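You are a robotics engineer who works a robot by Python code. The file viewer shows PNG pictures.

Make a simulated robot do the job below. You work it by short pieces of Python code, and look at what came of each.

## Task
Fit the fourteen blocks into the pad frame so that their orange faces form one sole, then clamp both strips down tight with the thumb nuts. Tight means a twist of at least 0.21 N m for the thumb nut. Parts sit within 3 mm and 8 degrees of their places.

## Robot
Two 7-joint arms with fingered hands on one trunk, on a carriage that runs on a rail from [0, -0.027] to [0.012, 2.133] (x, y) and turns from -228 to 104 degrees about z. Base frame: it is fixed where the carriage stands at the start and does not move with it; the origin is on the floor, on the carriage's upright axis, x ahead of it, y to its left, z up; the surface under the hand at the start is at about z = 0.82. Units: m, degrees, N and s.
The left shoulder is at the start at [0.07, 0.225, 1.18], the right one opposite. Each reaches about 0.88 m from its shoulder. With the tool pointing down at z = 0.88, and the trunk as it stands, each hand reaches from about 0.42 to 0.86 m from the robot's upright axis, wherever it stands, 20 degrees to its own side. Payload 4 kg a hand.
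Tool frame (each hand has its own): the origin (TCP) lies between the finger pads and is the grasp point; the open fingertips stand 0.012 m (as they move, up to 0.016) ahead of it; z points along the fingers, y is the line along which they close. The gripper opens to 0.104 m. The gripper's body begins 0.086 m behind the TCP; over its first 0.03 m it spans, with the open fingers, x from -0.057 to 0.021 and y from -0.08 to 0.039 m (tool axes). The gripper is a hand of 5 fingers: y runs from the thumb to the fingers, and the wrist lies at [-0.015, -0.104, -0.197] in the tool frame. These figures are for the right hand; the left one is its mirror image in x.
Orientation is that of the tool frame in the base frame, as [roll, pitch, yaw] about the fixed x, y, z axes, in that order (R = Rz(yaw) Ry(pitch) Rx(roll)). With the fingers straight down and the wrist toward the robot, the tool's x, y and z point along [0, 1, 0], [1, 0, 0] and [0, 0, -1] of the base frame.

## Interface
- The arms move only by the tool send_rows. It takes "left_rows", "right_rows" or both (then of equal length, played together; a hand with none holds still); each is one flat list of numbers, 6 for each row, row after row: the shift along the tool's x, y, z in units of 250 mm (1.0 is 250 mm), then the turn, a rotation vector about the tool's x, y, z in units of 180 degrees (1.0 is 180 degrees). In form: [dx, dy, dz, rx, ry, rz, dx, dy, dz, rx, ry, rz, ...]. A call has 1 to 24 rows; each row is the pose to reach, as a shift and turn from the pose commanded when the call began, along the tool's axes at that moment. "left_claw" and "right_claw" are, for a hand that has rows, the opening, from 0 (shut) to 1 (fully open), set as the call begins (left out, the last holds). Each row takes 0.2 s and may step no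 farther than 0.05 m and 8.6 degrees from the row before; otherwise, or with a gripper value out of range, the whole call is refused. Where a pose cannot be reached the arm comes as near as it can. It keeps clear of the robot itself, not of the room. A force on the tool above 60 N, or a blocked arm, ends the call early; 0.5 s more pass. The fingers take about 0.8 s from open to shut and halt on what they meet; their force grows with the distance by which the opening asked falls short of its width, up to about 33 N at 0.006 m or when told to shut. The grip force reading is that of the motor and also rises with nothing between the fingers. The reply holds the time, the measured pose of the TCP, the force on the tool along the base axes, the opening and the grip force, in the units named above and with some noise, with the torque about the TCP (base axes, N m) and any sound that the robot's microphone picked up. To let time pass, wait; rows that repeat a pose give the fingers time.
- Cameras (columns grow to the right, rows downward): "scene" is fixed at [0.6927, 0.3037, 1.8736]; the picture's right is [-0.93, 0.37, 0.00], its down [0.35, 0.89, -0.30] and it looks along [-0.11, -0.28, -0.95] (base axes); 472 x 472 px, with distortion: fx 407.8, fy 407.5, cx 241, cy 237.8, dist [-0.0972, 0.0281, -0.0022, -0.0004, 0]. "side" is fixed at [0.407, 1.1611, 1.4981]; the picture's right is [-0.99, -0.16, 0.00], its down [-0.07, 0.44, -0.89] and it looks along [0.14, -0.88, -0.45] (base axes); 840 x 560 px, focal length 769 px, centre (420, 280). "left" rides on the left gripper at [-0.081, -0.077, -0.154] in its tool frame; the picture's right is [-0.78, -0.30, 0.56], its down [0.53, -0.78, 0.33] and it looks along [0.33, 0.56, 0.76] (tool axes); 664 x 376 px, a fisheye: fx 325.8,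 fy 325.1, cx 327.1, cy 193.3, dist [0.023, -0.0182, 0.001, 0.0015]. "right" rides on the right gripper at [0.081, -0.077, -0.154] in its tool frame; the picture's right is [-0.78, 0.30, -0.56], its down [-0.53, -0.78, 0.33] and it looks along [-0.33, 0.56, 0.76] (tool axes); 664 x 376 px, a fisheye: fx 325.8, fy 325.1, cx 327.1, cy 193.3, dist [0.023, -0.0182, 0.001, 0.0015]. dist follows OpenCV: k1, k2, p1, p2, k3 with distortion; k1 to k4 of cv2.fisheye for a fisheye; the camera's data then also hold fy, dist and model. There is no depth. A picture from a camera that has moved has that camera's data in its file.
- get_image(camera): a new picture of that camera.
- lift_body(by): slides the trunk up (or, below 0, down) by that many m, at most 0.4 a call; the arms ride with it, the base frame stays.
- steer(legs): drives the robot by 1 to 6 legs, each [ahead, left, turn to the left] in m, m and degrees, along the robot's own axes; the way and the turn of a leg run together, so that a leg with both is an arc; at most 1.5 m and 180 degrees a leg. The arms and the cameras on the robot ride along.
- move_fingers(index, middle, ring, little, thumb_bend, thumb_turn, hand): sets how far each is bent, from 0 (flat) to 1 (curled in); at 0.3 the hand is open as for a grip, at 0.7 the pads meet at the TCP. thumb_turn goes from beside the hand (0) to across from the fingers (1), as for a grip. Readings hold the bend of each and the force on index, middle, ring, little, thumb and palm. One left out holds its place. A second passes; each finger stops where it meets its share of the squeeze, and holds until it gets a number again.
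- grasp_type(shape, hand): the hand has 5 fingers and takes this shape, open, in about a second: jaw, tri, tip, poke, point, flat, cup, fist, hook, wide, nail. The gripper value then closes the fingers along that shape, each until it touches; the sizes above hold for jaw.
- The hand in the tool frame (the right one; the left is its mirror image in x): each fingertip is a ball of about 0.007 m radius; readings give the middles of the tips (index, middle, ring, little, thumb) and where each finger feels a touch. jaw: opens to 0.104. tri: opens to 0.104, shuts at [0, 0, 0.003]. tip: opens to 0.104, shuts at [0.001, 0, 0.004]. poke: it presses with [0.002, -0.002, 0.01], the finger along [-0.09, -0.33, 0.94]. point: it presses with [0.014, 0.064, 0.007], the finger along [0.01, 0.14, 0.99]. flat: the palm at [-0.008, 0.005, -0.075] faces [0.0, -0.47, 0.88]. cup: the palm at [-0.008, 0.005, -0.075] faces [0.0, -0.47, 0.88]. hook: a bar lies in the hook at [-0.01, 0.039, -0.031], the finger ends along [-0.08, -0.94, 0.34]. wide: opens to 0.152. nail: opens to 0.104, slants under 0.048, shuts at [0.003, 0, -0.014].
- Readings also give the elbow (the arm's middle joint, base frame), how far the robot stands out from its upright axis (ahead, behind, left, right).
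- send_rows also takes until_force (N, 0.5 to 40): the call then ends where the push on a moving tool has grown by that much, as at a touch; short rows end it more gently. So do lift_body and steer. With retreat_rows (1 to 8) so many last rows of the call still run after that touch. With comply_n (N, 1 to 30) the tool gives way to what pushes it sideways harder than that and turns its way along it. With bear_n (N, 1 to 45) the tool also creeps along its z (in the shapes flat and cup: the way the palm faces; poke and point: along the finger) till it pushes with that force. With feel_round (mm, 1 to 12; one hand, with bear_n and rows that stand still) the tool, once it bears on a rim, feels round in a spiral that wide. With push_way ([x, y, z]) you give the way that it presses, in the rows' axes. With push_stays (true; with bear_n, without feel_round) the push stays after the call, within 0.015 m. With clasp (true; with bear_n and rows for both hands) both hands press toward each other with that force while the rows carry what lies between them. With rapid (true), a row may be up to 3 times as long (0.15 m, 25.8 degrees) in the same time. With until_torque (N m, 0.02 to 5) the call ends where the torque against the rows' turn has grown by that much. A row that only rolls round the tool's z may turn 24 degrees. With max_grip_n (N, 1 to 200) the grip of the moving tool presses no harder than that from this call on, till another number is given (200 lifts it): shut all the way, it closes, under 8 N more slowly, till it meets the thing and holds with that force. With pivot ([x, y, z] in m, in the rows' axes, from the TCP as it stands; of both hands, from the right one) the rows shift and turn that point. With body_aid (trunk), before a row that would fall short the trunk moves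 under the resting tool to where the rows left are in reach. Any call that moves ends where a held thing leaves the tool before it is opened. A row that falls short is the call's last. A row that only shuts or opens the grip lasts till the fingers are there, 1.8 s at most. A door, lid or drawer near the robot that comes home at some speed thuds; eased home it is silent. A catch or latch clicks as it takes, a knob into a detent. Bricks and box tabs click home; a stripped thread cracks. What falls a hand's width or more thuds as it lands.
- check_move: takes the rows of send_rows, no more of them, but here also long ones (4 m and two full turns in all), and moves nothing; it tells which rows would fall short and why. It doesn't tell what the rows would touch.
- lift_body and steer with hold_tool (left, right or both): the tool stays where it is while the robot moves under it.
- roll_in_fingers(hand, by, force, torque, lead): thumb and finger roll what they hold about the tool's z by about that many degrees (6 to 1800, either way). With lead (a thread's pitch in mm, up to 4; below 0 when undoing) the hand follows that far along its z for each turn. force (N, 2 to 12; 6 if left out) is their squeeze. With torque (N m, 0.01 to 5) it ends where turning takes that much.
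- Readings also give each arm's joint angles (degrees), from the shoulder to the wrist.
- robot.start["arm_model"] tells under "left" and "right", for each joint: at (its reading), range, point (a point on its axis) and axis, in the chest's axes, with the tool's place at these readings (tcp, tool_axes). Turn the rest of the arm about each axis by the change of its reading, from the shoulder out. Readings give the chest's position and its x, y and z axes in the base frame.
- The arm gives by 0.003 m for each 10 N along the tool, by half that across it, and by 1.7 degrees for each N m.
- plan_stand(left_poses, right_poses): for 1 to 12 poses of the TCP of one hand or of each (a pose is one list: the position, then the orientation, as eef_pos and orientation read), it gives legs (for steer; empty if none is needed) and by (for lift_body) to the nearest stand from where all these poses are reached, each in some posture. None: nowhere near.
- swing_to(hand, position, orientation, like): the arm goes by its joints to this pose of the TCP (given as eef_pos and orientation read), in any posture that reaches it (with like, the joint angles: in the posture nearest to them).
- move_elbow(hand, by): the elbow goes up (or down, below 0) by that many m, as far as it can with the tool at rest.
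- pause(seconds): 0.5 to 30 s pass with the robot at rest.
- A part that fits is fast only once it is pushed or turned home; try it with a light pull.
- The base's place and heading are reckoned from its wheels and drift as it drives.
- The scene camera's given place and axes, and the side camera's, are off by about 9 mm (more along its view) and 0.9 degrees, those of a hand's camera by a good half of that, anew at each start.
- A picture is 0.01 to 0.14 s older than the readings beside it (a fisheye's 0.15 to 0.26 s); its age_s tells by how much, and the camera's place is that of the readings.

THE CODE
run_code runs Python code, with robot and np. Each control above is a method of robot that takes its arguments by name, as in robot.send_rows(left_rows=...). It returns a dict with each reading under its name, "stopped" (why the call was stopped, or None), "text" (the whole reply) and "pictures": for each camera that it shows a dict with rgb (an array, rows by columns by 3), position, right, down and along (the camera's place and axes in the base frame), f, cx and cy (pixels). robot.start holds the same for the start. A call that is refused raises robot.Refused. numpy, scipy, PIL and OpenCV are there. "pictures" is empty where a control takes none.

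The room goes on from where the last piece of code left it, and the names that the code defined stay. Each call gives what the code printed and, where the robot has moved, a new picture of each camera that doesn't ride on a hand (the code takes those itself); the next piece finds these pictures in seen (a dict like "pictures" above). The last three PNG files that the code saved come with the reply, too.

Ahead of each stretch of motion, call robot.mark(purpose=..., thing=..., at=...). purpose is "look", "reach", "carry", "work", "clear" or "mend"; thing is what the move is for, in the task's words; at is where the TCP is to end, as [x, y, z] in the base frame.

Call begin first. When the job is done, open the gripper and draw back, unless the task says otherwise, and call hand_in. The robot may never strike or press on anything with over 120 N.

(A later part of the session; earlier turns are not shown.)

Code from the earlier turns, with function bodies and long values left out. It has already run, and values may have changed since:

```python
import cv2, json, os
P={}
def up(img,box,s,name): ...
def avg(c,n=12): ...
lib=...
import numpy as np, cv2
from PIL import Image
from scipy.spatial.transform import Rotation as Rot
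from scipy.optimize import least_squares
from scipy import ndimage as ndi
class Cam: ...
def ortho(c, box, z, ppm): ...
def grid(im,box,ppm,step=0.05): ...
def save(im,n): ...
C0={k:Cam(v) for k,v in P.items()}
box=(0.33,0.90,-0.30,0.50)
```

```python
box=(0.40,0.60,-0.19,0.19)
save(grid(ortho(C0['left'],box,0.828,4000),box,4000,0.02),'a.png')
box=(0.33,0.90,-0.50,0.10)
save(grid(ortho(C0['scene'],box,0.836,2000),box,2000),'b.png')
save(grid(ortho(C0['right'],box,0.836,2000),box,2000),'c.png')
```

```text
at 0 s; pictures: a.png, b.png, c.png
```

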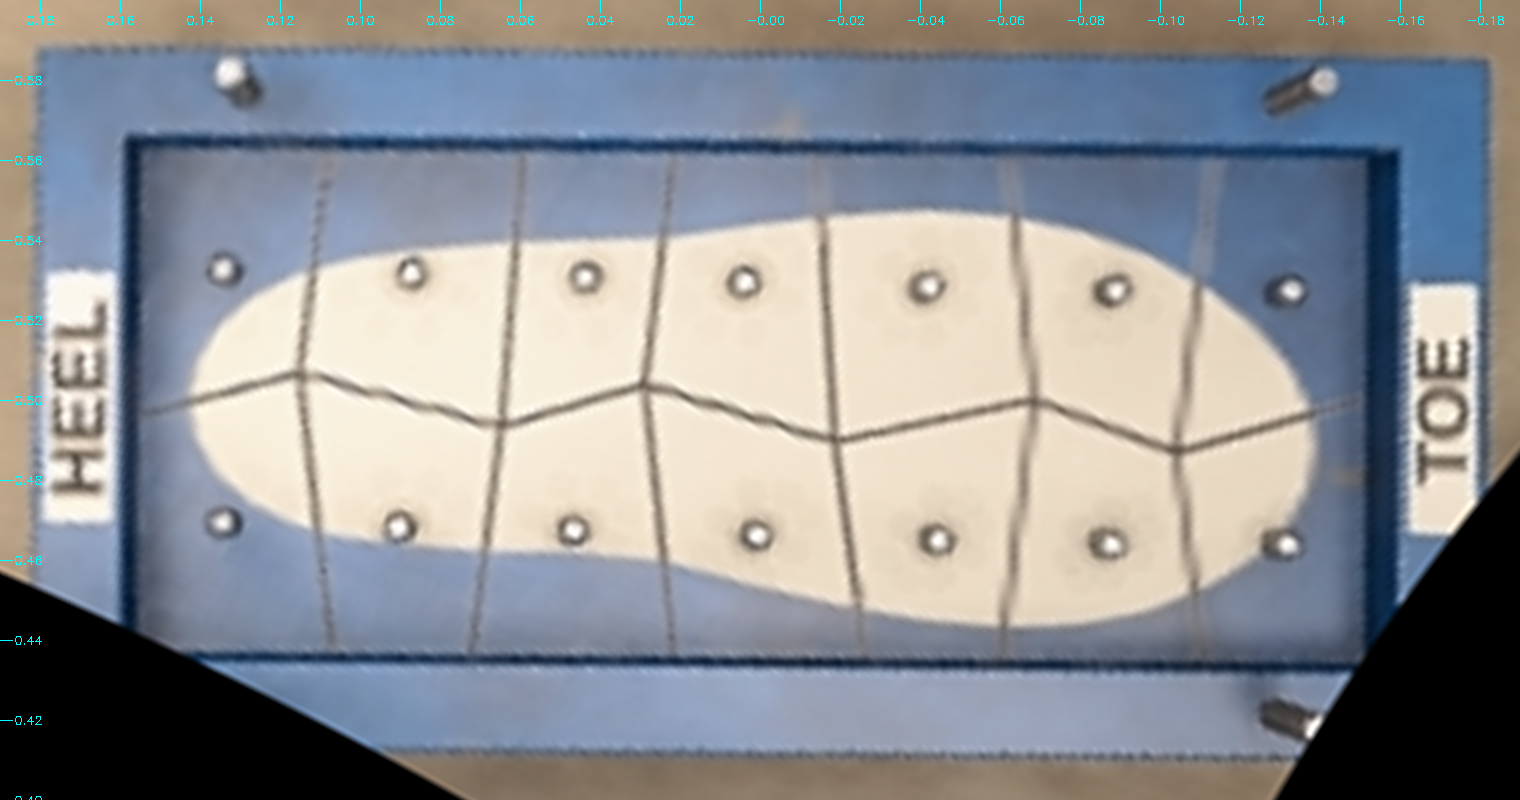

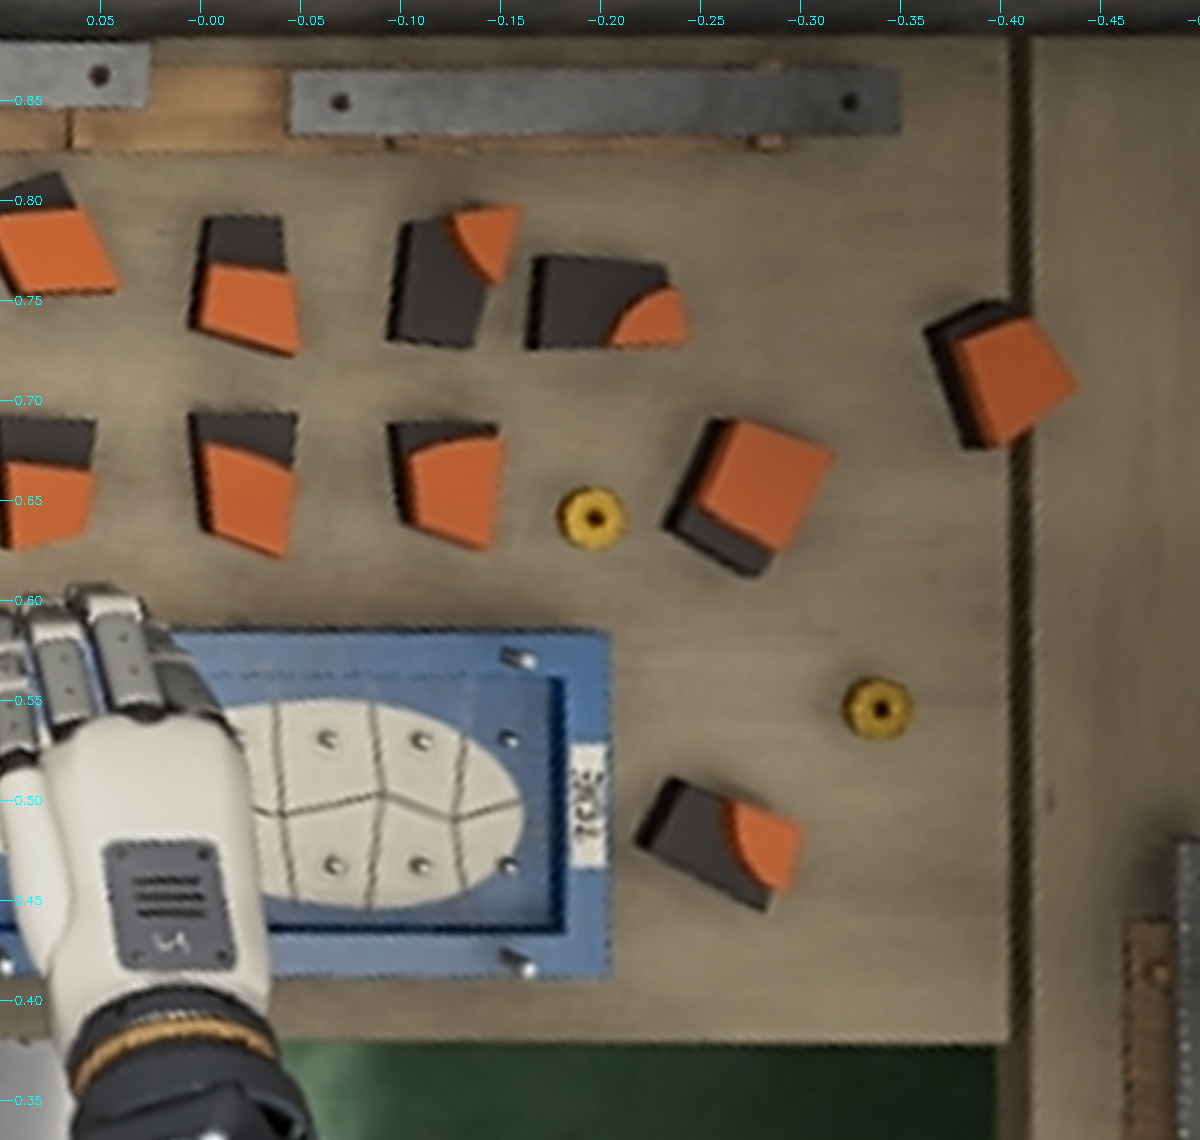

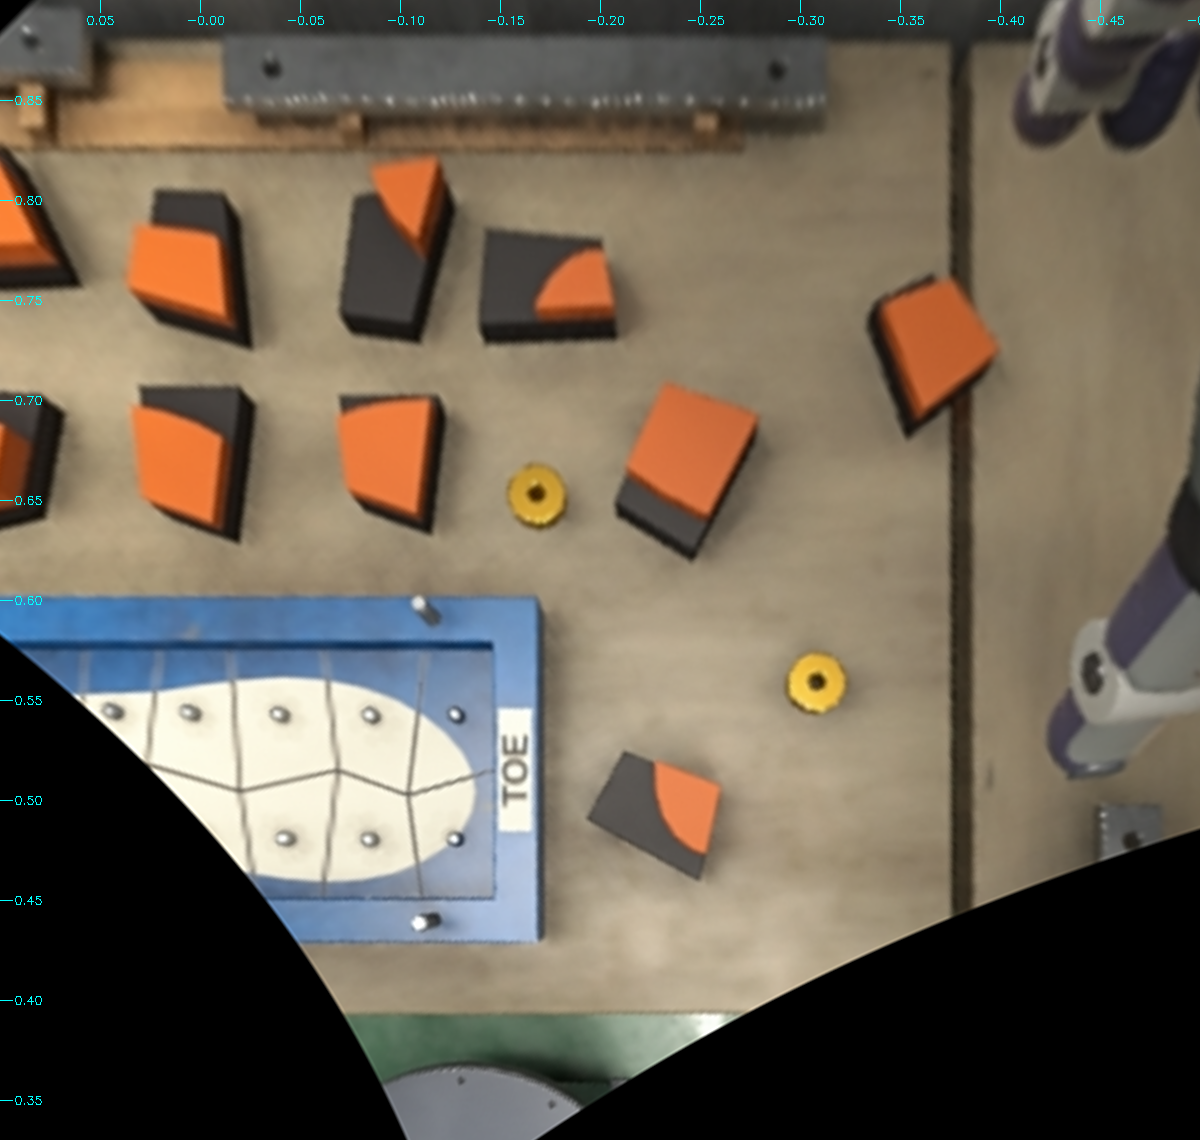

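```python
def o2px(cam,box,ppm,z,c,r):
    return C0[cam].proj(np.array([box[1]-r/ppm,box[3]-c/ppm,z]))
B1=(0.33,0.90,-0.30,0.50); B2=(0.33,0.90,-0.50,0.10); B3=(0.40,0.60,-0.19,0.19)
obs=[]
def add(cam,conv,d):
    for k,v in d.items(): obs.append((cam,k,np.array(conv(*v))))
add('scene',lambda c,r:o2px('scene',B1,1800,.836,c,r),dict(FH=(622,565),FT=(1270,568),NT=(1270,881),NH=(622,876),h1a=(356,59),h1b=(810,67),h2a=(1026,91),nA=(266,360),nB=(382,782),nC=(1255,466),S4=(972,733),S5=(1064,714),S6=(1130,736)))
add('scene',lambda c,r:o2px('scene',B2,2000,.836,c,r),dict(h2b=(849,102),nD=(881,709),o1=(1079,385),o2=(834,455),o3=(521,205),o4=(299,354),o5=(803,826)))
add('left',lambda c,r:o2px('left',B1,1800,.836,c,r),dict(FH=(579,564),FT=(1221,570),h1b=(768,66),h2a=(983,95),h2b=(1435,97),nC=(1207,474),o2=(1423,408),o3=(1143,177),o4=(945,316)))
add('left',lambda c,r:o2px('left',B3,4000,.828,c,r),dict(S1=(301,373),S2=(502,425),S3=(645,385),S4=(835,440),S5=(1033,401),S6=(1178,451)))
add('right',lambda c,r:o2px('right',B1,1800,.836,c,r),dict(FT=(1203,537),NT=(1203,847),h1b=(746,33),h2a=(964,61),h2b=(1419,62),nC=(1202,443),S4=(936,712),S5=(1024,693),S6=(1087,715)))
add('right',lambda c,r:o2px('right',B2,2000,.836,c,r),dict(nD=(817,681),o1=(998,347),o2=(758,414),o3=(438,157),o5=(720,787)))
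add('side',lambda c,r:(380+(c+.5)/7-.5,240+(r+.5)/7-.5),dict(FH=(172,922),NH=(946,1002),NT=(1020,287),FT=(400,237),S1=(556,879),S2=(634,768),S3=(609,688),S4=(682,597),S5=(661,498),S6=(724,436),nD=(601,78),nC=(205,256),o5=(778,102)))
add('side',lambda c,r:(160+(c+.5)/5-.5,210+(r+.5)/5-.5),dict(h1a=(152,1001),h1b=(481,571),h2a=(631,415),h2b=(819,149),nA=(665,1206),o1=(1190,70),o2=(1215,184),o3=(829,308),o4=(947,464)))
names=sorted({k for _,k,_ in obs if sum(1 for o in obs if o[1]==k)>1})
cams=['scene','side','left','right']
X0={}
for k in names:
    o=[o for o in obs if o[1]==k][0]; X0[k]=C0[o[0]].back(o[2],0.84)
sig={'scene':(.006,.009),'side':(.006,.009),'left':(.003,.005),'right':(.003,.005)}
def res(v):
    cs={c:C0[c].adj(v[6*i:6*i+6]) for i,c in enumerate(cams)}
    X={k:v[24+3*i:27+3*i] for i,k in enumerate(names)}
    r=[(cs[c].proj(X[k])-uv)/0.4 for c,k,uv in obs if k in X]
    for i,c in enumerate(cams): r+= [v[6*i:6*i+3]/sig[c][0],v[6*i+3:6*i+6]/sig[c][1]]
    for grp in (['FH','FT','NT','NH'],['S1','S2','S3','S4','S5','S6'],['nA','nC','nD'],['h1a','h1b','h2a','h2b']):
        z=np.array([X[k][2] for k in grp]); r.append((z-z.mean())/0.0002)
    return np.concatenate(r)
v0=np.concatenate([np.zeros(24)]+[X0[k] for k in names])
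s=least_squares(res,v0,loss='soft_l1',f_scale=2,x_scale=0.01)
np.set_printoptions(precision=4,suppress=True,linewidth=160)
for i,c in enumerate(cams): print(c,s.x[6*i:6*i+3],np.degrees(s.x[6*i+3:6*i+6]))
X={k:s.x[24+3*i:27+3*i] for i,k in enumerate(names)}
for k in names: print(k,X[k])
C1={c:C0[c].adj(s.x[6*i:6*i+6]) for i,c in enumerate(cams)}
for c,k,uv in obs:
    if k in X:
        e=C1[c].proj(X[k])-uv
        if np.abs(e).max()>.7: print(c,k,e)
```

```text
scene [ 0.002   0.0053 -0.0025] [-1.0456  0.083  -0.0639]
side [-0.0032  0.002   0.0057] [ 0.1079 -0.0179 -0.6571]
left [-0.0022 -0.0032  0.0032] [ 0.0268 -0.2805 -0.3696]
right [ 0.0002  0.0075 -0.0035] [-0.1494  0.0911 -0.0721]
FH [0.5919 0.1786 0.8419]
FT [ 0.5914 -0.1736  0.8418]
NH [0.4222 0.1793 0.8419]
NT [ 0.4214 -0.1733  0.8419]
S1 [0.5137 0.1166 0.8235]
S2 [0.501  0.0657 0.8235]
S3 [0.5112 0.0297 0.8235]
S4 [ 0.4976 -0.0182  0.8235]
S5 [ 0.5081 -0.0684  0.8235]
S6 [ 0.4956 -0.1048  0.8236]
h1a [0.8726 0.3271 0.8405]
h1b [0.8677 0.0765 0.8405]
h2a [ 0.8534 -0.0424  0.8405]
h2b [ 0.8531 -0.2922  0.8405]
nA [0.706  0.3772 0.8309]
nC [ 0.6473 -0.1714  0.8309]
nD [ 0.5521 -0.3136  0.8309]
o1 [ 0.7132 -0.4005  0.8445]
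o2 [ 0.6799 -0.2825  0.844 ]
o3 [ 0.8018 -0.1271  0.8492]
o4 [ 0.7287 -0.0211  0.8439]
o5 [ 0.4965 -0.2634  0.8499]
at 0 s; pictures: none, as the robot has not moved
```

```python
lib2=r'''
def R2(a): c,s=np.cos(a),np.sin(a); return np.array([[c,-s],[s,c]])
def to3(xy,z):
    xy=np.asarray(xy,float); return np.concatenate([xy,np.broadcast_to(np.asarray(z,float),xy.shape[:-1])[...,None]],-1)
def samp(img,uv):
    uv=np.asarray(uv)
    if img.ndim==2: return ndi.map_coordinates(img,[uv[...,1],uv[...,0]],order=3,mode='nearest',prefilter=False)
    return np.stack([samp(img[...,k],uv) for k in range(img.shape[2])],-1)
def find_edges(cam,A,B,kind,rng=2.0,spacing=1.5,trim=1.5,thr=None,valid=None):
    """returns t (along the segment), uv found, normal"""
    img=cam.img.astype(np.float32); H,W=img.shape[:2]
    t=np.linspace(0,1,50); L=np.linalg.norm(np.diff(cam.proj(A+(B-A)*t[:,None]),axis=0),axis=1).sum()
    if not np.isfinite(L) or L<2*trim+1 or L>3000: return np.zeros(0),np.zeros((0,2)),np.zeros((0,2))
    t=np.linspace(trim/L,1-trim/L,max(2,int((L-2*trim)/spacing)))
    X=A+(B-A)*t[:,None]; uv=cam.proj(X); d=cam.proj(X+(B-A)*1e-3)-uv; d/=np.linalg.norm(d,axis=1,keepdims=True); n=np.stack([-d[:,1],d[:,0]],1)
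    s=np.arange(-rng-2,rng+2.01,.25)
    prof=sum(samp(img,uv[:,None]+n[:,None]*s[None,:,None]+d[:,None]*k) for k in (-.8,0,.8))/3
    if kind=='ridge':
        g=prof.mean(-1); k=7; resp=np.zeros_like(g); resp[:,k:-k]=np.minimum(g[:,2*k:],g[:,:-2*k])*.0+(g[:,2*k:]+g[:,:-2*k])/2-g[:,k:-k]
        th=8
    else:
        k=2; resp=np.zeros(prof.shape[:2]); resp[:,k:-k]=np.linalg.norm(prof[:,2*k:]-prof[:,:-2*k],axis=-1); th=10
    if thr is not None: th=thr
    m=np.abs(s)<=rng; r2=np.where(m[None],resp,-1e9); i=r2.argmax(1); j=np.arange(len(t))
    a,b,c=resp[j,i-1],resp[j,i],resp[j,i+1]; ok=(b>=a)&(b>=c)&(b>th)
    off=s[i]+.25*np.clip(.5*(a-c)/(a-2*b+c-1e-9),-1,1)
    ok&=(uv[:,0]>4)&(uv[:,0]<W-5)&(uv[:,1]>4)&(uv[:,1]<H-5)
    if valid is not None: ok&=valid(X,uv)
    return t[ok],(uv+n*off[:,None])[ok],n[ok]
'''
open('lib2.py','w').write(lib2); exec(lib2)
zf=0.8235
def lp(c,r): return C1['left'].back(o2px('left',B3,4000,.828,c,r),zf)[:2]
Sx=[lp(*p) for p in [(140,414),(301,373),(502,425),(645,385),(835,440),(1033,401),(1178,451),(1366,398)]]
Ax=[lp(*p) for p in [(140,155),(328,155),(523,155),(671,158),(818,160),(1009,160),(1214,162),(1366,163)]]
Bx=[lp(*p) for p in [(137,650),(331,651),(473,652),(673,654),(862,657),(1002,658),(1199,660),(1364,660)]]
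print(np.array(Sx)); print(np.array(Ax)); print(np.array(Bx))
box=(0.41,0.61,-0.19,0.19)
ims=[grid(ortho(C1[c],box,zf,4000),box,4000,0.02) for c in ['left','right','side']]
save(ims[0],'a.png');save(ims[1],'b.png');save(ims[2],'c.png')
```

```text
[[ 0.5032  0.1571]
 [ 0.5138  0.1165]
 [ 0.501   0.0657]
 [ 0.5114  0.0297]
 [ 0.4978 -0.0183]
 [ 0.5079 -0.0683]
 [ 0.4955 -0.1049]
 [ 0.5092 -0.1523]]
[[ 0.5686  0.1575]
 [ 0.5689  0.1101]
 [ 0.5692  0.0608]
 [ 0.5687  0.0235]
 [ 0.5684 -0.0137]
 [ 0.5688 -0.0619]
 [ 0.5686 -0.1137]
 [ 0.5686 -0.152 ]]
[[ 0.4437  0.1574]
 [ 0.4438  0.1085]
 [ 0.4437  0.0726]
 [ 0.4436  0.0222]
 [ 0.4431 -0.0255]
 [ 0.4431 -0.0608]
 [ 0.4429 -0.1104]
 [ 0.4431 -0.152 ]]
at 0 s; pictures: a.png, b.png, c.png
```

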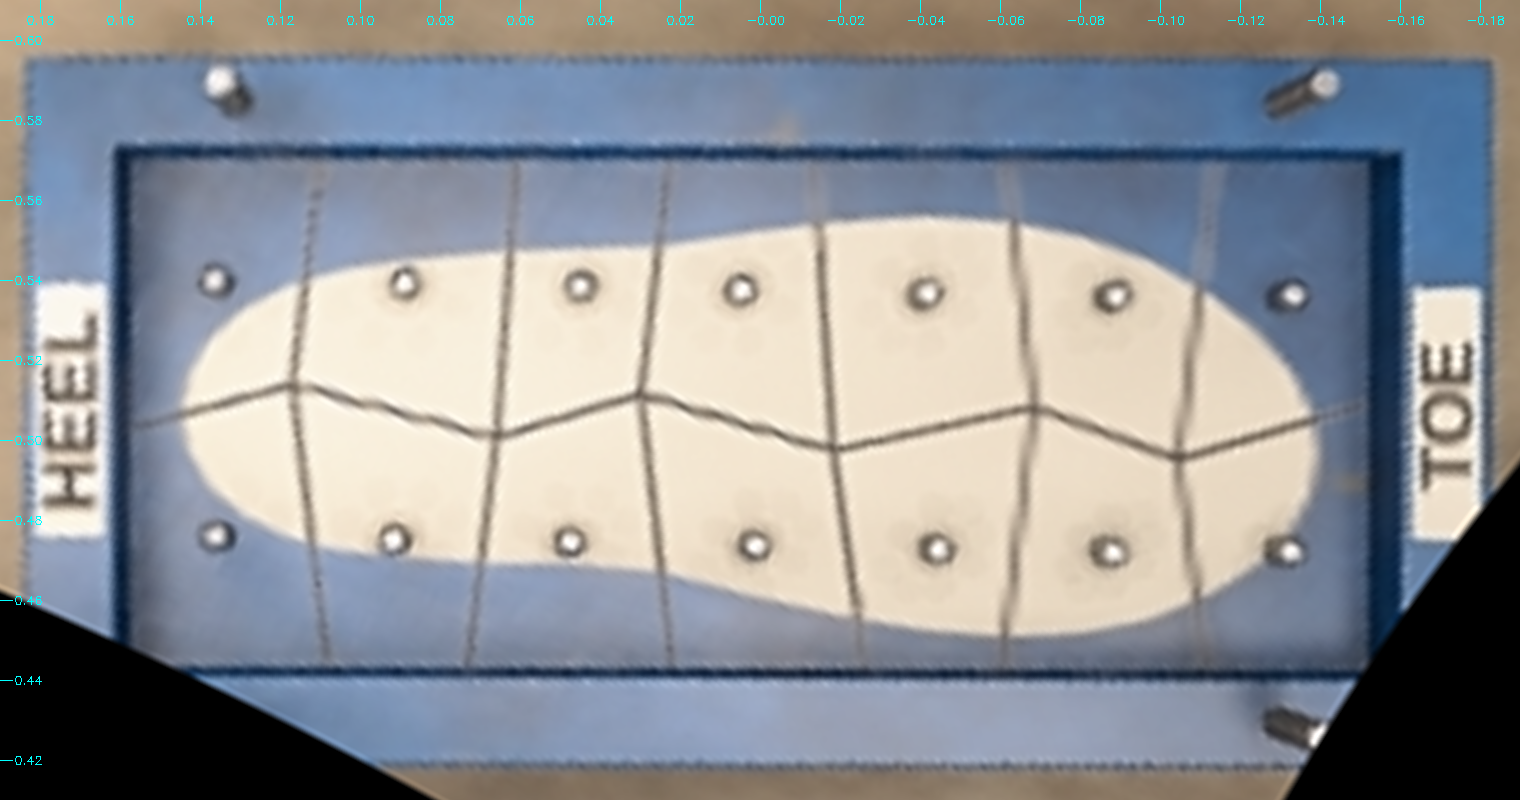

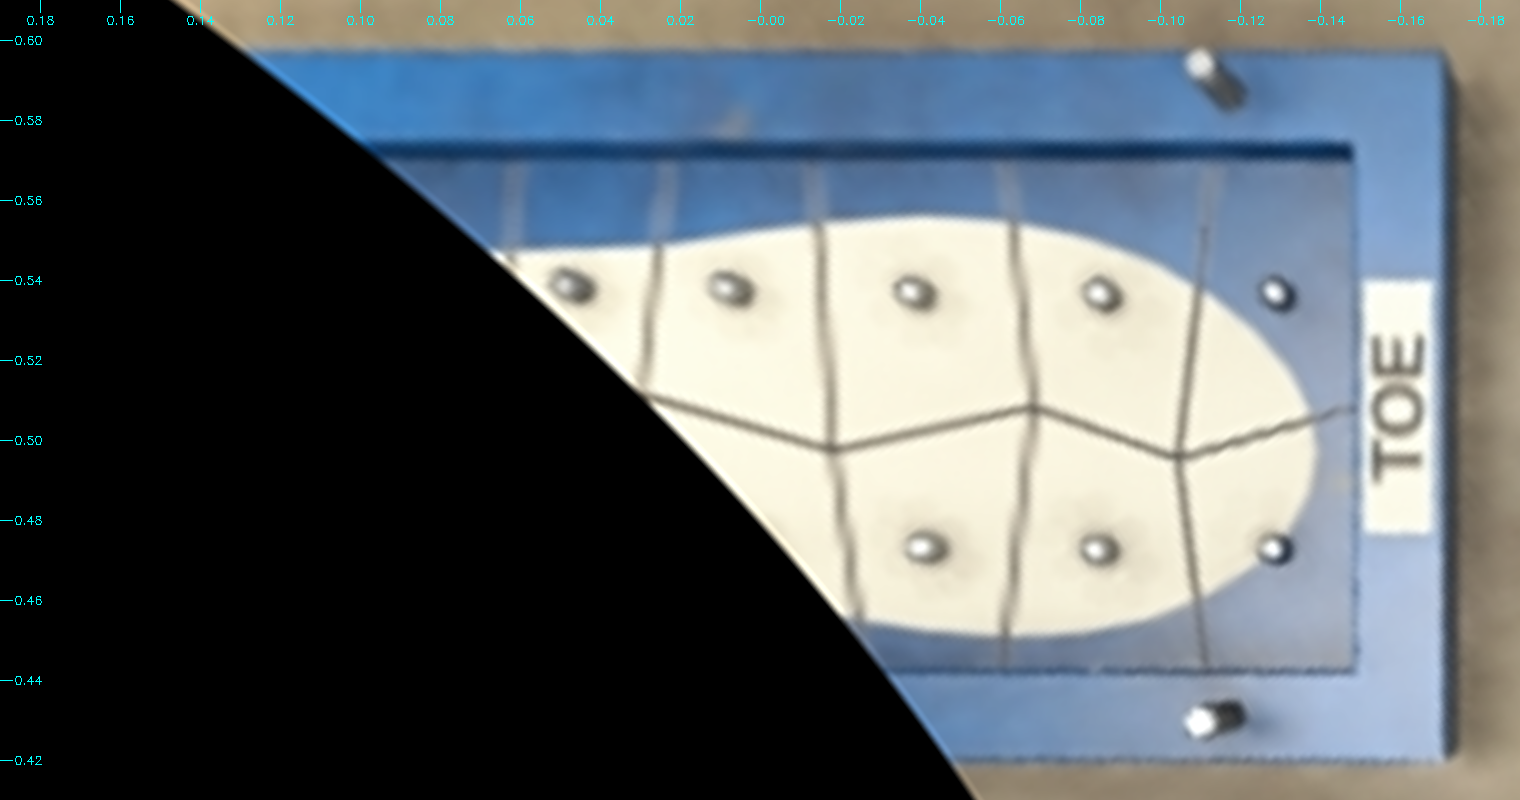

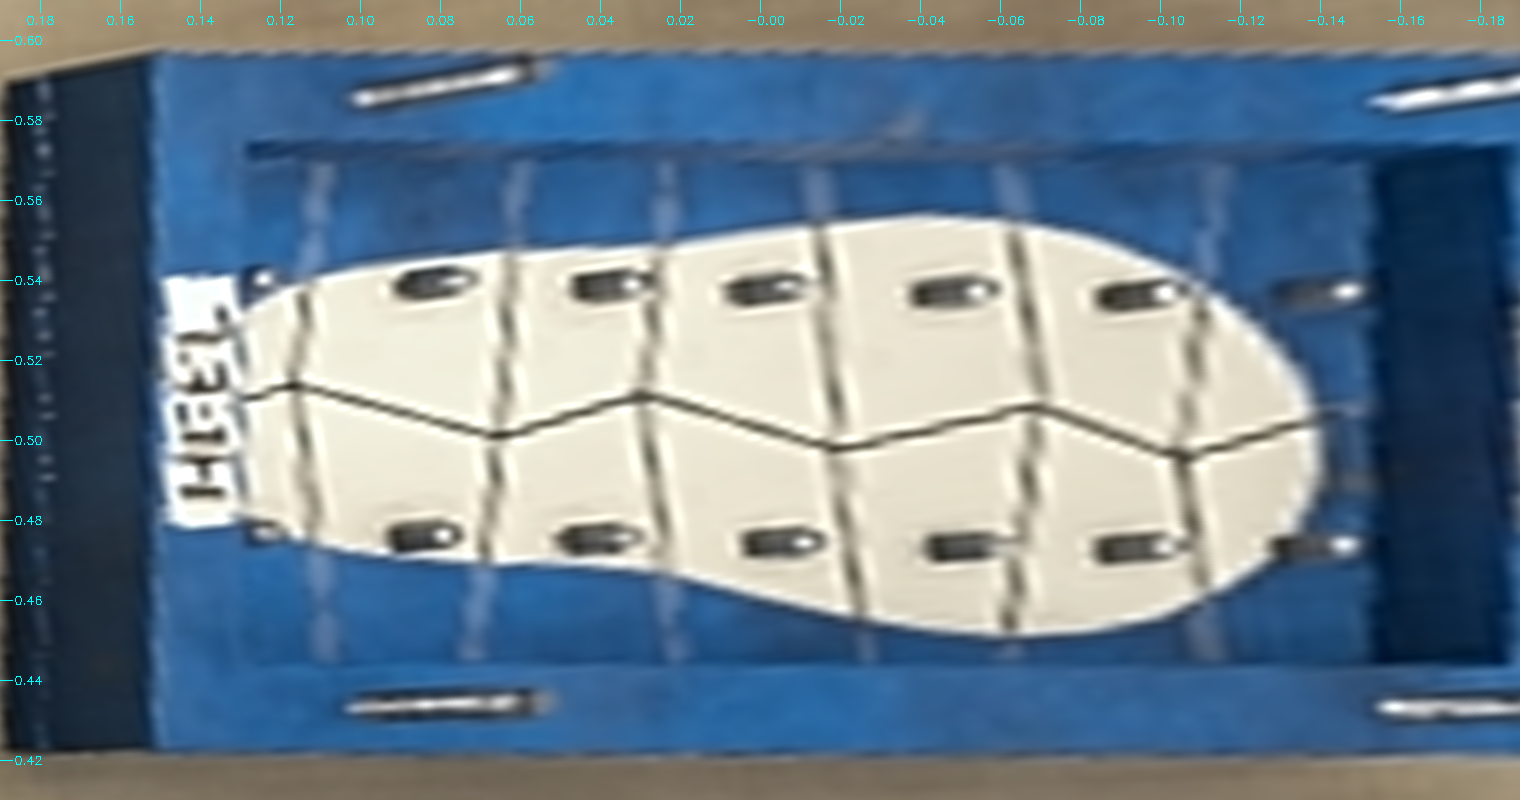

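```python
lib3=r'''
# frame vector: cx,cy,yaw,zf,zt,hx,hy,w, Sx(8), Sy(6), Ay(6), By(6)
def fverts(f):
    hx,hy=f[5],f[6]
    S=np.stack([f[8:16],np.r_[hy,f[16:22],-hy]],1); A=np.stack([np.full(8,hx),np.r_[hy,f[22:28],-hy]],1); B=np.stack([np.full(8,-hx),np.r_[hy,f[28:34],-hy]],1)
    return S,A,B
def fw(f,xy): return np.asarray(xy)@R2(f[2]).T+f[:2]
def fsegs(f):
    S,A,B=fverts(f); zf,zt,hx,hy,w=f[3:8]; L=[]
    for i in range(7): L.append((S[i],S[i+1],zf,'ridge'))
    for i in range(1,7): L.append((S[i],A[i],zf,'ridge')); L.append((S[i],B[i],zf,'ridge'))
    for (a,b) in ((hx+w,hy+w),(hx,hy)):
        q=[np.array(p) for p in ((a,b),(a,-b),(-a,-b),(-a,b))]
        for i in range(4): L.append((q[i],q[(i+1)%4],zt,'step'))
    A3=to3(fw(f,np.array([l[0] for l in L])),np.array([l[2] for l in L])); B3=to3(fw(f,np.array([l[1] for l in L])),np.array([l[2] for l in L]))
    return A3,B3,[l[3] for l in L]
def masks(img):
    g=img.astype(np.float32); r,gr,b=g[...,0],g[...,1],g[...,2]
    cream=(r>150)&(gr>145)&(b>115)&(r-b>2)&(r-b<60)&(r-gr<25)
    blue=(b-r>14)&(b>gr+4)
    return cream,blue
def frame_obs(cam,f,rng=2.0,occ=None):
    A,B,K=fsegs(f); cream,blue=masks(cam.img); H,W=cream.shape; out=[]
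    def at(m,uv): return m[np.clip(np.round(uv[:,1]).astype(int),0,H-1),np.clip(np.round(uv[:,0]).astype(int),0,W-1)]
    cen=np.r_[f[:2],f[4]]
    for i in range(len(K)):
        if i>=23:
            # inner top edges: only where the inner wall shows by several pixels
            mid=(A[i]+B[i])/2; nrm=cen-mid; 
            if np.dot(cam.pos[:2]-mid[:2],nrm[:2])<0: continue
            d=cam.proj(B[i]*.51+A[i]*.49)-cam.proj(mid); d/=np.linalg.norm(d); e=cam.proj(mid-[0,0,f[4]-f[3]])-cam.proj(mid)
            if abs(d[0]*e[1]-d[1]*e[0])<4.5: continue
        elif i>=19:
            mid=(A[i]+B[i])/2; nrm=mid-cen
            if np.dot(cam.pos[:2]-mid[:2],nrm[:2])>0:
                d=cam.proj(B[i]*.51+A[i]*.49)-cam.proj(mid); d/=np.linalg.norm(d); e=cam.proj(mid-[0,0,.025])-cam.proj(mid)
                if abs(d[0]*e[1]-d[1]*e[0])<4.5: continue
        t,uv,n=find_edges(cam,A[i],B[i],K[i],rng=rng,spacing=1.5 if K[i]=='ridge' else 3,trim=2.5,valid=occ)
        if len(t)==0: continue
        if K[i]=='ridge': ok=at(cream,uv+n*2.8)&at(cream,uv-n*2.8)
        else: ok=at(blue,uv+n*2.5)|at(blue,uv-n*2.5)
        for j in np.where(ok)[0]: out.append((i,t[j],uv[j,0],uv[j,1],n[j,0],n[j,1]))
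    return np.array(out).reshape(-1,6)
def frame_res(cam,f,o,AB=None):
    A,B,K=AB or fsegs(f); i=o[:,0].astype(int); X=A[i]+(B[i]-A[i])*o[:,1:2]
    return ((cam.proj(X)-o[:,2:4])*o[:,4:6]).sum(1)
def zoom(cam,box,s,pts=(),lines=()):
    x0,y0,x1,y1=[int(v) for v in box]; H,W=cam.img.shape[:2]; x0=max(x0,0);y0=max(y0,0);x1=min(x1,W);y1=min(y1,H)
    im=cv2.resize(cam.img[y0:y1,x0:x1],None,fx=s,fy=s,interpolation=cv2.INTER_CUBIC)
    T=lambda uv:((np.asarray(uv)-[x0,y0]+.5)*s-.5)
    for uv,col in lines: cv2.polylines(im,[np.round(np.clip(T(uv),-1e5,1e5)*8).astype(np.int32)],False,col,1,cv2.LINE_AA,3)
    for uv,col in pts:
        for p in T(uv).reshape(-1,2): cv2.circle(im,(int(round(p[0]*8)),int(round(p[1]*8))),12,col,-1,cv2.LINE_AA,3)
    return im
def seg3(cam,A,B,n=12): return cam.proj(A+(B-A)*np.linspace(0,1,n)[:,None])
'''
open('lib3.py','w').write(lib3); exec(lib3)
cen=np.array([.5066,.0028]); Sl=np.array(Sx)-cen; Al=np.array(Ax)-cen; Bl=np.array(Bx)-cen
f=np.r_[cen,0,zf,.8419,.064,.155,.0215,Sl[:,0],Sl[1:7,1],Al[1:7,1],Bl[1:7,1]]
v=np.r_[s.x,f]; nX=len(s.x)
for it in range(4):
    cs={c:C0[c].adj(v[6*i:6*i+6]) for i,c in enumerate(cams)}
    FO={c:frame_obs(cs[c],v[nX:],rng=2.0 if it<2 else 1.25) for c in cams}
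    def res2(v):
        cs={c:C0[c].adj(v[6*i:6*i+6]) for i,c in enumerate(cams)}; AB=fsegs(v[nX:])
        return np.concatenate([res(v[:nX])]+[frame_res(cs[c],v[nX:],FO[c],AB)/.4 for c in cams]+[(v[nX:]-f)/.005])
    s2=least_squares(res2,v,loss='soft_l1',f_scale=1,x_scale=0.01); v=s2.x
cs={c:C0[c].adj(v[6*i:6*i+6]) for i,c in enumerate(cams)}; F=v[nX:].copy(); C2=cs
for c in cams: e=frame_res(cs[c],F,FO[c]); print(c,len(e),np.median(np.abs(e)),e.std())
print(F[:8]); print(F[8:16]); print(F[16:22]); print(F[22:28]); print(F[28:])
for i,c in enumerate(cams): print(c,v[6*i:6*i+3],np.degrees(v[6*i+3:6*i+6]))
A,B,K=fsegs(F)
save(zoom(cs['left'],(410,155,664,376),6,[(FO['left'][:,2:4],(255,0,0))],[(seg3(cs['left'],a,b),(0,255,0)) for a,b in zip(A,B)]),'a.png')
save(zoom(cs['side'],(390,260,540,400),8,[(FO['side'][:,2:4],(255,0,0))],[(seg3(cs['side'],a,b),(0,255,0)) for a,b in zip(A,B)]),'b.png')
```

```text
scene 109 0.0791183092560578 0.2291192378091089
side 265 0.09685054453545788 0.23863787747782458
left 493 0.06325148263730598 0.2836891187192753
right 256 0.07436706844722316 0.18217729529127386
[ 0.5069  0.0023 -0.0009  0.8238  0.8419  0.0639  0.1558  0.0207]
[-0.0052  0.0065 -0.0067  0.0044 -0.0097  0.0014 -0.0116  0.0028]
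[ 0.114   0.063   0.027  -0.021  -0.0713 -0.107 ]
[ 0.1067  0.0579  0.0199 -0.016  -0.0634 -0.1165]
[ 0.1049  0.07    0.019  -0.0291 -0.0628 -0.1143]
scene [ 0.0003  0.007  -0.0029] [-0.9447  0.1656 -0.092 ]
side [-0.0016  0.0009  0.0046] [ 0.0702 -0.0752 -0.6237]
left [-0.0007 -0.0016  0.0026] [ 0.1263 -0.398  -0.5212]
right [ 0.0001  0.0084 -0.0035] [-0.0638  0.1147 -0.0572]
at 0 s; pictures: a.png, b.png
```

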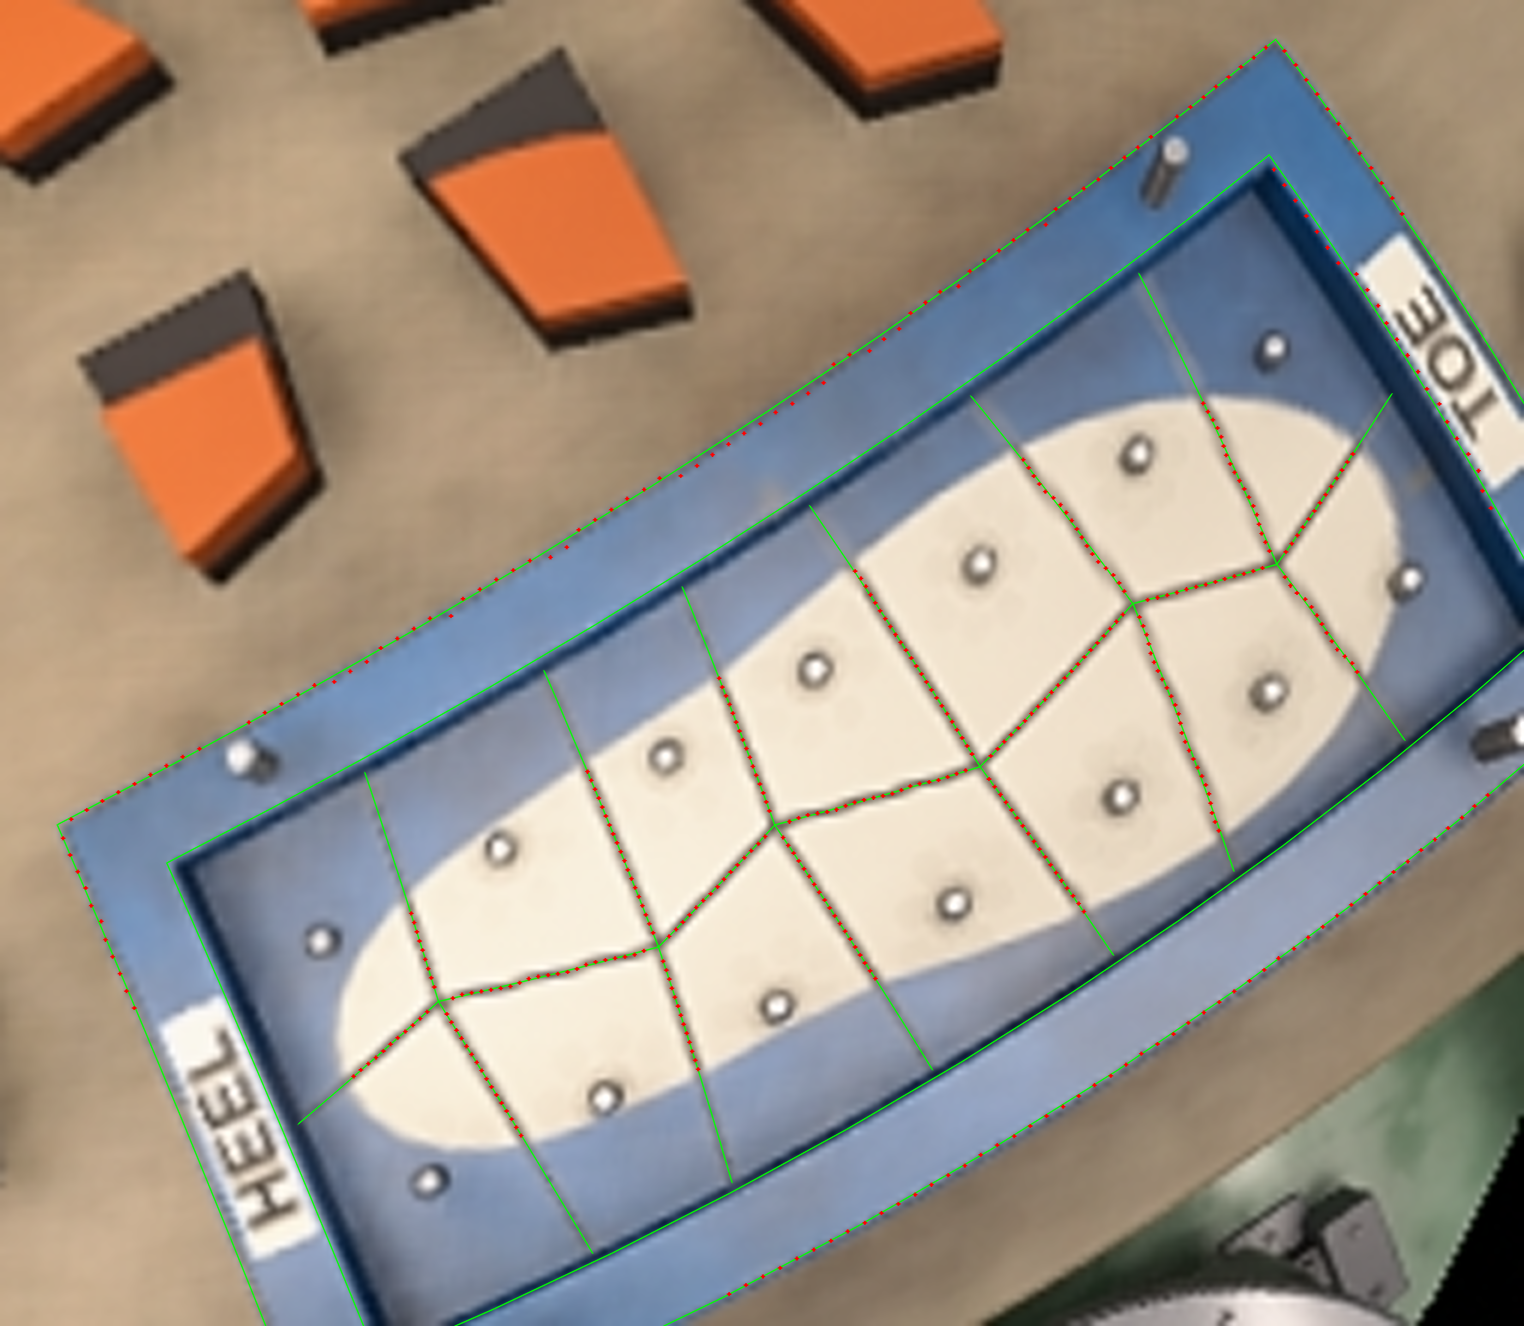

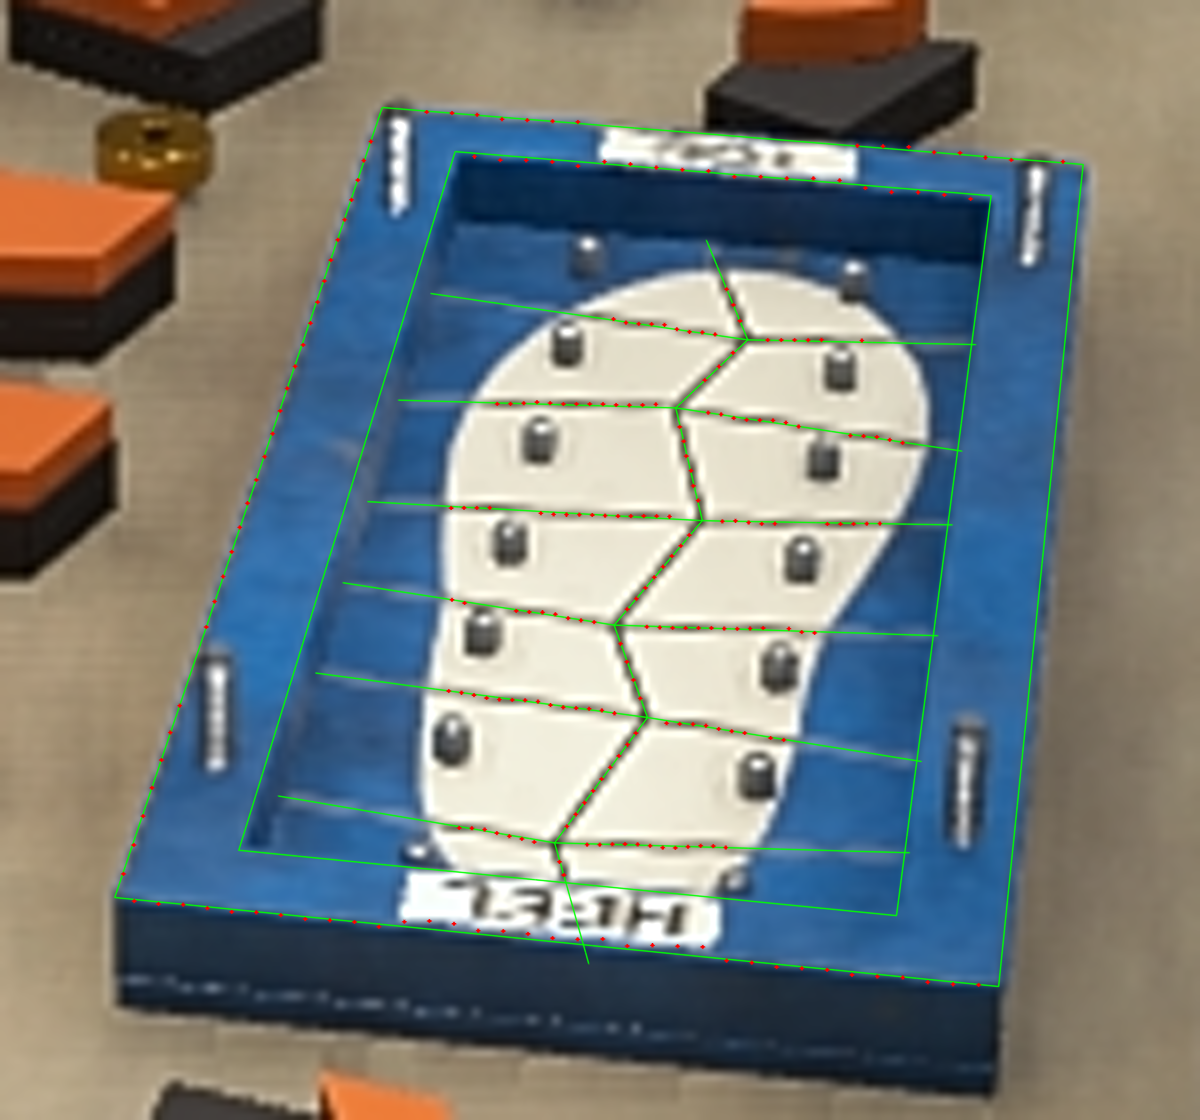

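```python
lib4=r'''
def clip_poly(P,a,n):
    out=[]; d=(P-a)@n
    for i in range(len(P)):
        j=(i+1)%len(P)
        if d[i]>=0: out.append(P[i])
        if d[i]*d[j]<0: out.append(P[i]+(P[j]-P[i])*d[i]/(d[i]-d[j]))
    return np.array(out)
def area(P): return .5*np.sum(P[:,0]*np.roll(P[:,1],-1)-P[:,1]*np.roll(P[:,0],-1))
def centroid(P):
    c=P[:,0]*np.roll(P[:,1],-1)-P[:,1]*np.roll(P[:,0],-1); return ((P+np.roll(P,-1,0))*c[:,None]).sum(0)/(3*c.sum())
def inset(P,g):
    E=np.roll(P,-1,0)-P; E/=np.linalg.norm(E,axis=1,keepdims=True); N=np.stack([-E[:,1],E[:,0]],1); g=np.broadcast_to(g,len(P)); c=(N*P).sum(1)+g
    return np.array([np.linalg.solve(np.array([N[i-1],N[i]]),[c[i-1],c[i]]) for i in range(len(P))])
def cellpoly(f,name):
    S,A,B=fverts(f); i=int(name[1]); E=A if name[0]=='F' else B
    P=np.array([S[i],S[i+1],E[i+1],E[i]])
    return P if area(P)>0 else P[::-1]
def blockmodel(name,g,f=None,go=0.0):
    f=F if f is None else f
    P=cellpoly(f,name); c=P.mean(0); Q=inset(P,g); O=SOLE.copy()
    Qo=inset(P,g+go)
    for i in range(4):
        e=Qo[(i+1)%4]-Qo[i]; O=clip_poly(O,Qo[i],np.array([-e[1],e[0]]))
    return dict(name=name,c=c,base=Q-c,org=O-c)
def subdiv(P,L=.012):
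    out=[];idx=[]
    for i in range(len(P)):
        a,b=P[i],P[(i+1)%len(P)]; n=max(1,int(np.ceil(np.linalg.norm(b-a)/L)))
        out.append(a+(b-a)*np.linspace(0,1,n+1)[:,None])
    return out
def faces(m,hb,ho,R,t,cpos):
    """painter-ordered (id, 3D polygon)"""
    cl=(cpos-t)@R; out=[]
    for lvl,(P,z0,z1) in enumerate(((m['base'],0,hb),(m['org'],hb,ho))):
        segs=subdiv(P); nid=0
        for i,sg in enumerate(segs):
            e=sg[-1]-sg[0]; n=np.array([e[1],-e[0]]); 
            if lvl==0: fid=3+i
            else:
                ang=np.arctan2(n[1],n[0]); fid=7+int(np.floor((ang+np.pi+.2)/(2*np.pi)*12))%12
            if np.dot(cl[:2]-sg[0],n)>0: out.append((fid,np.r_[to3(sg,z0),to3(sg[::-1],z1)]))
        out.append((1+lvl,to3(np.concatenate([sg[:-1] for sg in segs]),z1)))
    return [(i,X@R.T+t) for i,X in out]
SS=5
def render_ids(cam,fc,roi):
    x0,y0,x1,y1=roi; im=np.zeros(((y1-y0)*SS,(x1-x0)*SS),np.uint8)
    uv=cam.proj(np.concatenate([X for _,X in fc])); uv=np.round((((uv-[x0,y0])+.5)*SS-.5)*16).astype(np.int32); k=0
    for i,X in fc:
        cv2.fillPoly(im,[uv[k:k+len(X)]],int(i),cv2.LINE_8,4); k+=len(X)
    return im
def down(im,sg):
    return cv2.GaussianBlur(cv2.resize(im,(im.shape[1]//SS,im.shape[0]//SS),interpolation=cv2.INTER_AREA),(0,0),sg)
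def pose_planar(x,y,a,z):
    return Rot.from_euler('z',a).as_matrix(),np.array([x,y,z])
def wire(cam,fc): return [(cam.proj(np.r_[X,X[:1]]),(0,255,0)) for i,X in fc if i<7]
class View:
    def __init__(s,cam,sg=.6,mask=None,w=1.): s.cam=cam; s.sg=sg; s.mask=mask; s.w=w
    def prep(s,fc,band=3):
        cam=s.cam; uv=cam.proj(np.concatenate([X for _,X in fc])); H,W=cam.img.shape[:2]
        x0,y0=np.maximum(np.floor(uv.min(0)).astype(int)-band-4,0); x1,y1=np.minimum(np.ceil(uv.max(0)).astype(int)+band+5,[W,H])
        s.ok=x1-x0>10 and y1-y0>10
        if not s.ok: return
        s.roi=(x0,y0,x1,y1); ids=render_ids(cam,fc,s.roi); s.I=cam.img[y0:y1,x0:x1].astype(np.float32)
        us=np.unique(ids); Bs=np.stack([down((ids==u).astype(np.float32),s.sg) for u in us],-1)
        small=ids[SS//2::SS,SS//2::SS]; k=cv2.getStructuringElement(cv2.MORPH_ELLIPSE,(2*band+1,2*band+1))
        sel=cv2.dilate(small,k)!=cv2.erode(small,k)
        if s.mask is not None: sel&=s.mask[y0:y1,x0:x1]
        s.sel=sel; s.ok=sel.sum()>40
        if not s.ok: return
        A=Bs[sel]; Y=s.I[sel]
        pri=np.array([[150,135,110] if u==0 else [62,57,57] if u==1 else [235,115,55] if u==2 else [30,27,27] if u<7 else [165,70,25] for u in us],float)
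        w=np.ones(len(A))
        for it in range(4):
            lam=.5; col=np.linalg.solve((A*w[:,None]).T@A+lam*np.eye(len(us)),(A*w[:,None]).T@Y+lam*pri)
            e=np.linalg.norm(A@col-Y,axis=1); w=1/(1+(e/25)**2)
        s.lut=np.zeros((256,3),np.float32); s.lut[3:7]=[30,27,27]; s.lut[7:19]=[165,70,25]; s.lut[us]=col; s.us=us
        # local background
        s.bgres=0
        pure=(Bs[...,0]>.97)&(np.linalg.norm(s.I-s.lut[0],axis=-1)<70) if us[0]==0 else np.zeros(sel.shape,bool)
        den=cv2.GaussianBlur(pure.astype(np.float32),(0,0),2.5)+.02
        s.bg=cv2.GaussianBlur((s.I-s.lut[0])*pure[...,None],(0,0),2.5)/den[...,None]
    def res(s,fc):
        ids=render_ids(s.cam,fc,s.roi); lut=np.c_[s.lut,np.arange(256)==0].astype(np.float32)
        M=down(cv2.LUT(cv2.merge([ids]*4),lut.reshape(1,256,4)),s.sg)
        return (M[...,:3]+M[...,3:]*s.bg-s.I)[s.sel]
def fit_render(views,fcfun,p0,steps,prior=None,iters=8,band=3,scale=25):
    p=np.array(p0,float); steps=np.asarray(steps,float)
    for it in range(iters):
        Hs=np.zeros((len(p),len(p))); g=np.zeros(len(p)); cost=0;n=0
        for v in views:
            v.prep(fcfun(p,v.cam),band)
            if not v.ok: continue
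            r=v.res(fcfun(p,v.cam)); e=np.linalg.norm(r,axis=1); w=np.repeat(v.w/(1+(e/scale)**2),3)
            J=[]
            for k in range(len(p)):
                d=np.zeros(len(p)); d[k]=steps[k]
                J.append(((v.res(fcfun(p+d,v.cam))-v.res(fcfun(p-d,v.cam)))/2).ravel())
            J=np.array(J).T; Hs+=(J*w[:,None]).T@J/400; g+=(J*w[:,None]).T@r.ravel()/400
            cost+=np.log1p((e/scale)**2).sum(); n+=len(e)
        if prior is not None:
            W=(steps/np.asarray(prior[1]))**2; Hs+=np.diag(W); g+=W*(p-prior[0])/steps
        dp=-np.linalg.solve(Hs+1e-3*np.eye(len(p)),g)*1.3; dp=dp/max(1,np.abs(dp).max()/6); p=p+dp*steps
        if np.abs(dp).max()<.06: break
    return p,cost/max(n,1),np.sqrt(np.diag(np.linalg.inv(Hs+1e-3*np.eye(len(p)))))*steps
'''
open('lib4.py','w').write(lib4); exec(lib4)
# sole outline
cam=C2['left']; img=cam.img.astype(np.float32)
angs=np.linspace(0,2*np.pi,360,endpoint=False); pts=[]
for a in angs:
    d=np.array([.055*np.cos(a),.14*np.sin(a)]); L=np.linalg.norm(d); rr=np.arange(.5,1.25,.002)
    xy=rr[:,None]*d+[-.003,0]; pr=samp(img,cam.proj(to3(fw(F,xy),F[3])))
    q=pr[:,2]-pr[:,0]; isb=np.where((q>15)&(rr>.55))[0]
    if len(isb)==0: continue
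    i=isb[0]; w=int(.004/L/.002); lo,hi=max(i-w,0),min(i+w,len(rr)-1)
    a_,b_=pr[lo,0],pr[hi,0]
    if a_<195 or b_>150 or q[hi]<10: continue
    seg=pr[lo:hi+1,0]
    if seg.min()<b_-15: continue
    j=lo+np.where(seg<(a_+b_)/2)[0][0]; pts.append((a,rr[j]))
pts=np.array(pts); print(len(pts))
def FB(a,n=14): return np.stack([np.ones_like(a)]+[fn(k*a) for k in range(1,n+1) for fn in (np.cos,np.sin)],1)
w=np.ones(len(pts))
for it in range(6):
    co=np.linalg.lstsq(FB(pts[:,0])*w[:,None],pts[:,1]*w,rcond=None)[0]; e=FB(pts[:,0])@co-pts[:,1]; w=1/np.sqrt(1+(e/.004)**2)
print(np.median(np.abs(e)))
aa=np.linspace(0,2*np.pi,1000,endpoint=False); Sd=(FB(aa)@co)[:,None]*np.stack([.055*np.cos(aa),.14*np.sin(aa)],1)+[-.003,0]
sl=np.r_[0,np.cumsum(np.linalg.norm(np.diff(np.r_[Sd,Sd[:1]],axis=0),axis=1))]; tt=np.linspace(0,sl[-1],110,endpoint=False)
SOLE=np.stack([np.interp(tt,sl,np.r_[Sd[:,k],Sd[0,k]]) for k in range(2)],1)
CELLS=[c+str(i) for c in 'FN' for i in range(7)]
BM={n:blockmodel(n,.0005) for n in CELLS}
save(zoom(cam,(410,155,664,376),6,[],[(cam.proj(to3(fw(F,np.r_[m['org'],m['org'][:1]]+m['c']),F[3])),(255,0,0)) for m in BM.values()]),'a.png')
box=(0.40,0.90,-0.45,0.42)
save(grid(ortho(C2['scene'],box,.84,1800),box,1800),'b.png')
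```

```text
254
0.00129846766511732
at 0 s; pictures: a.png, b.png
```

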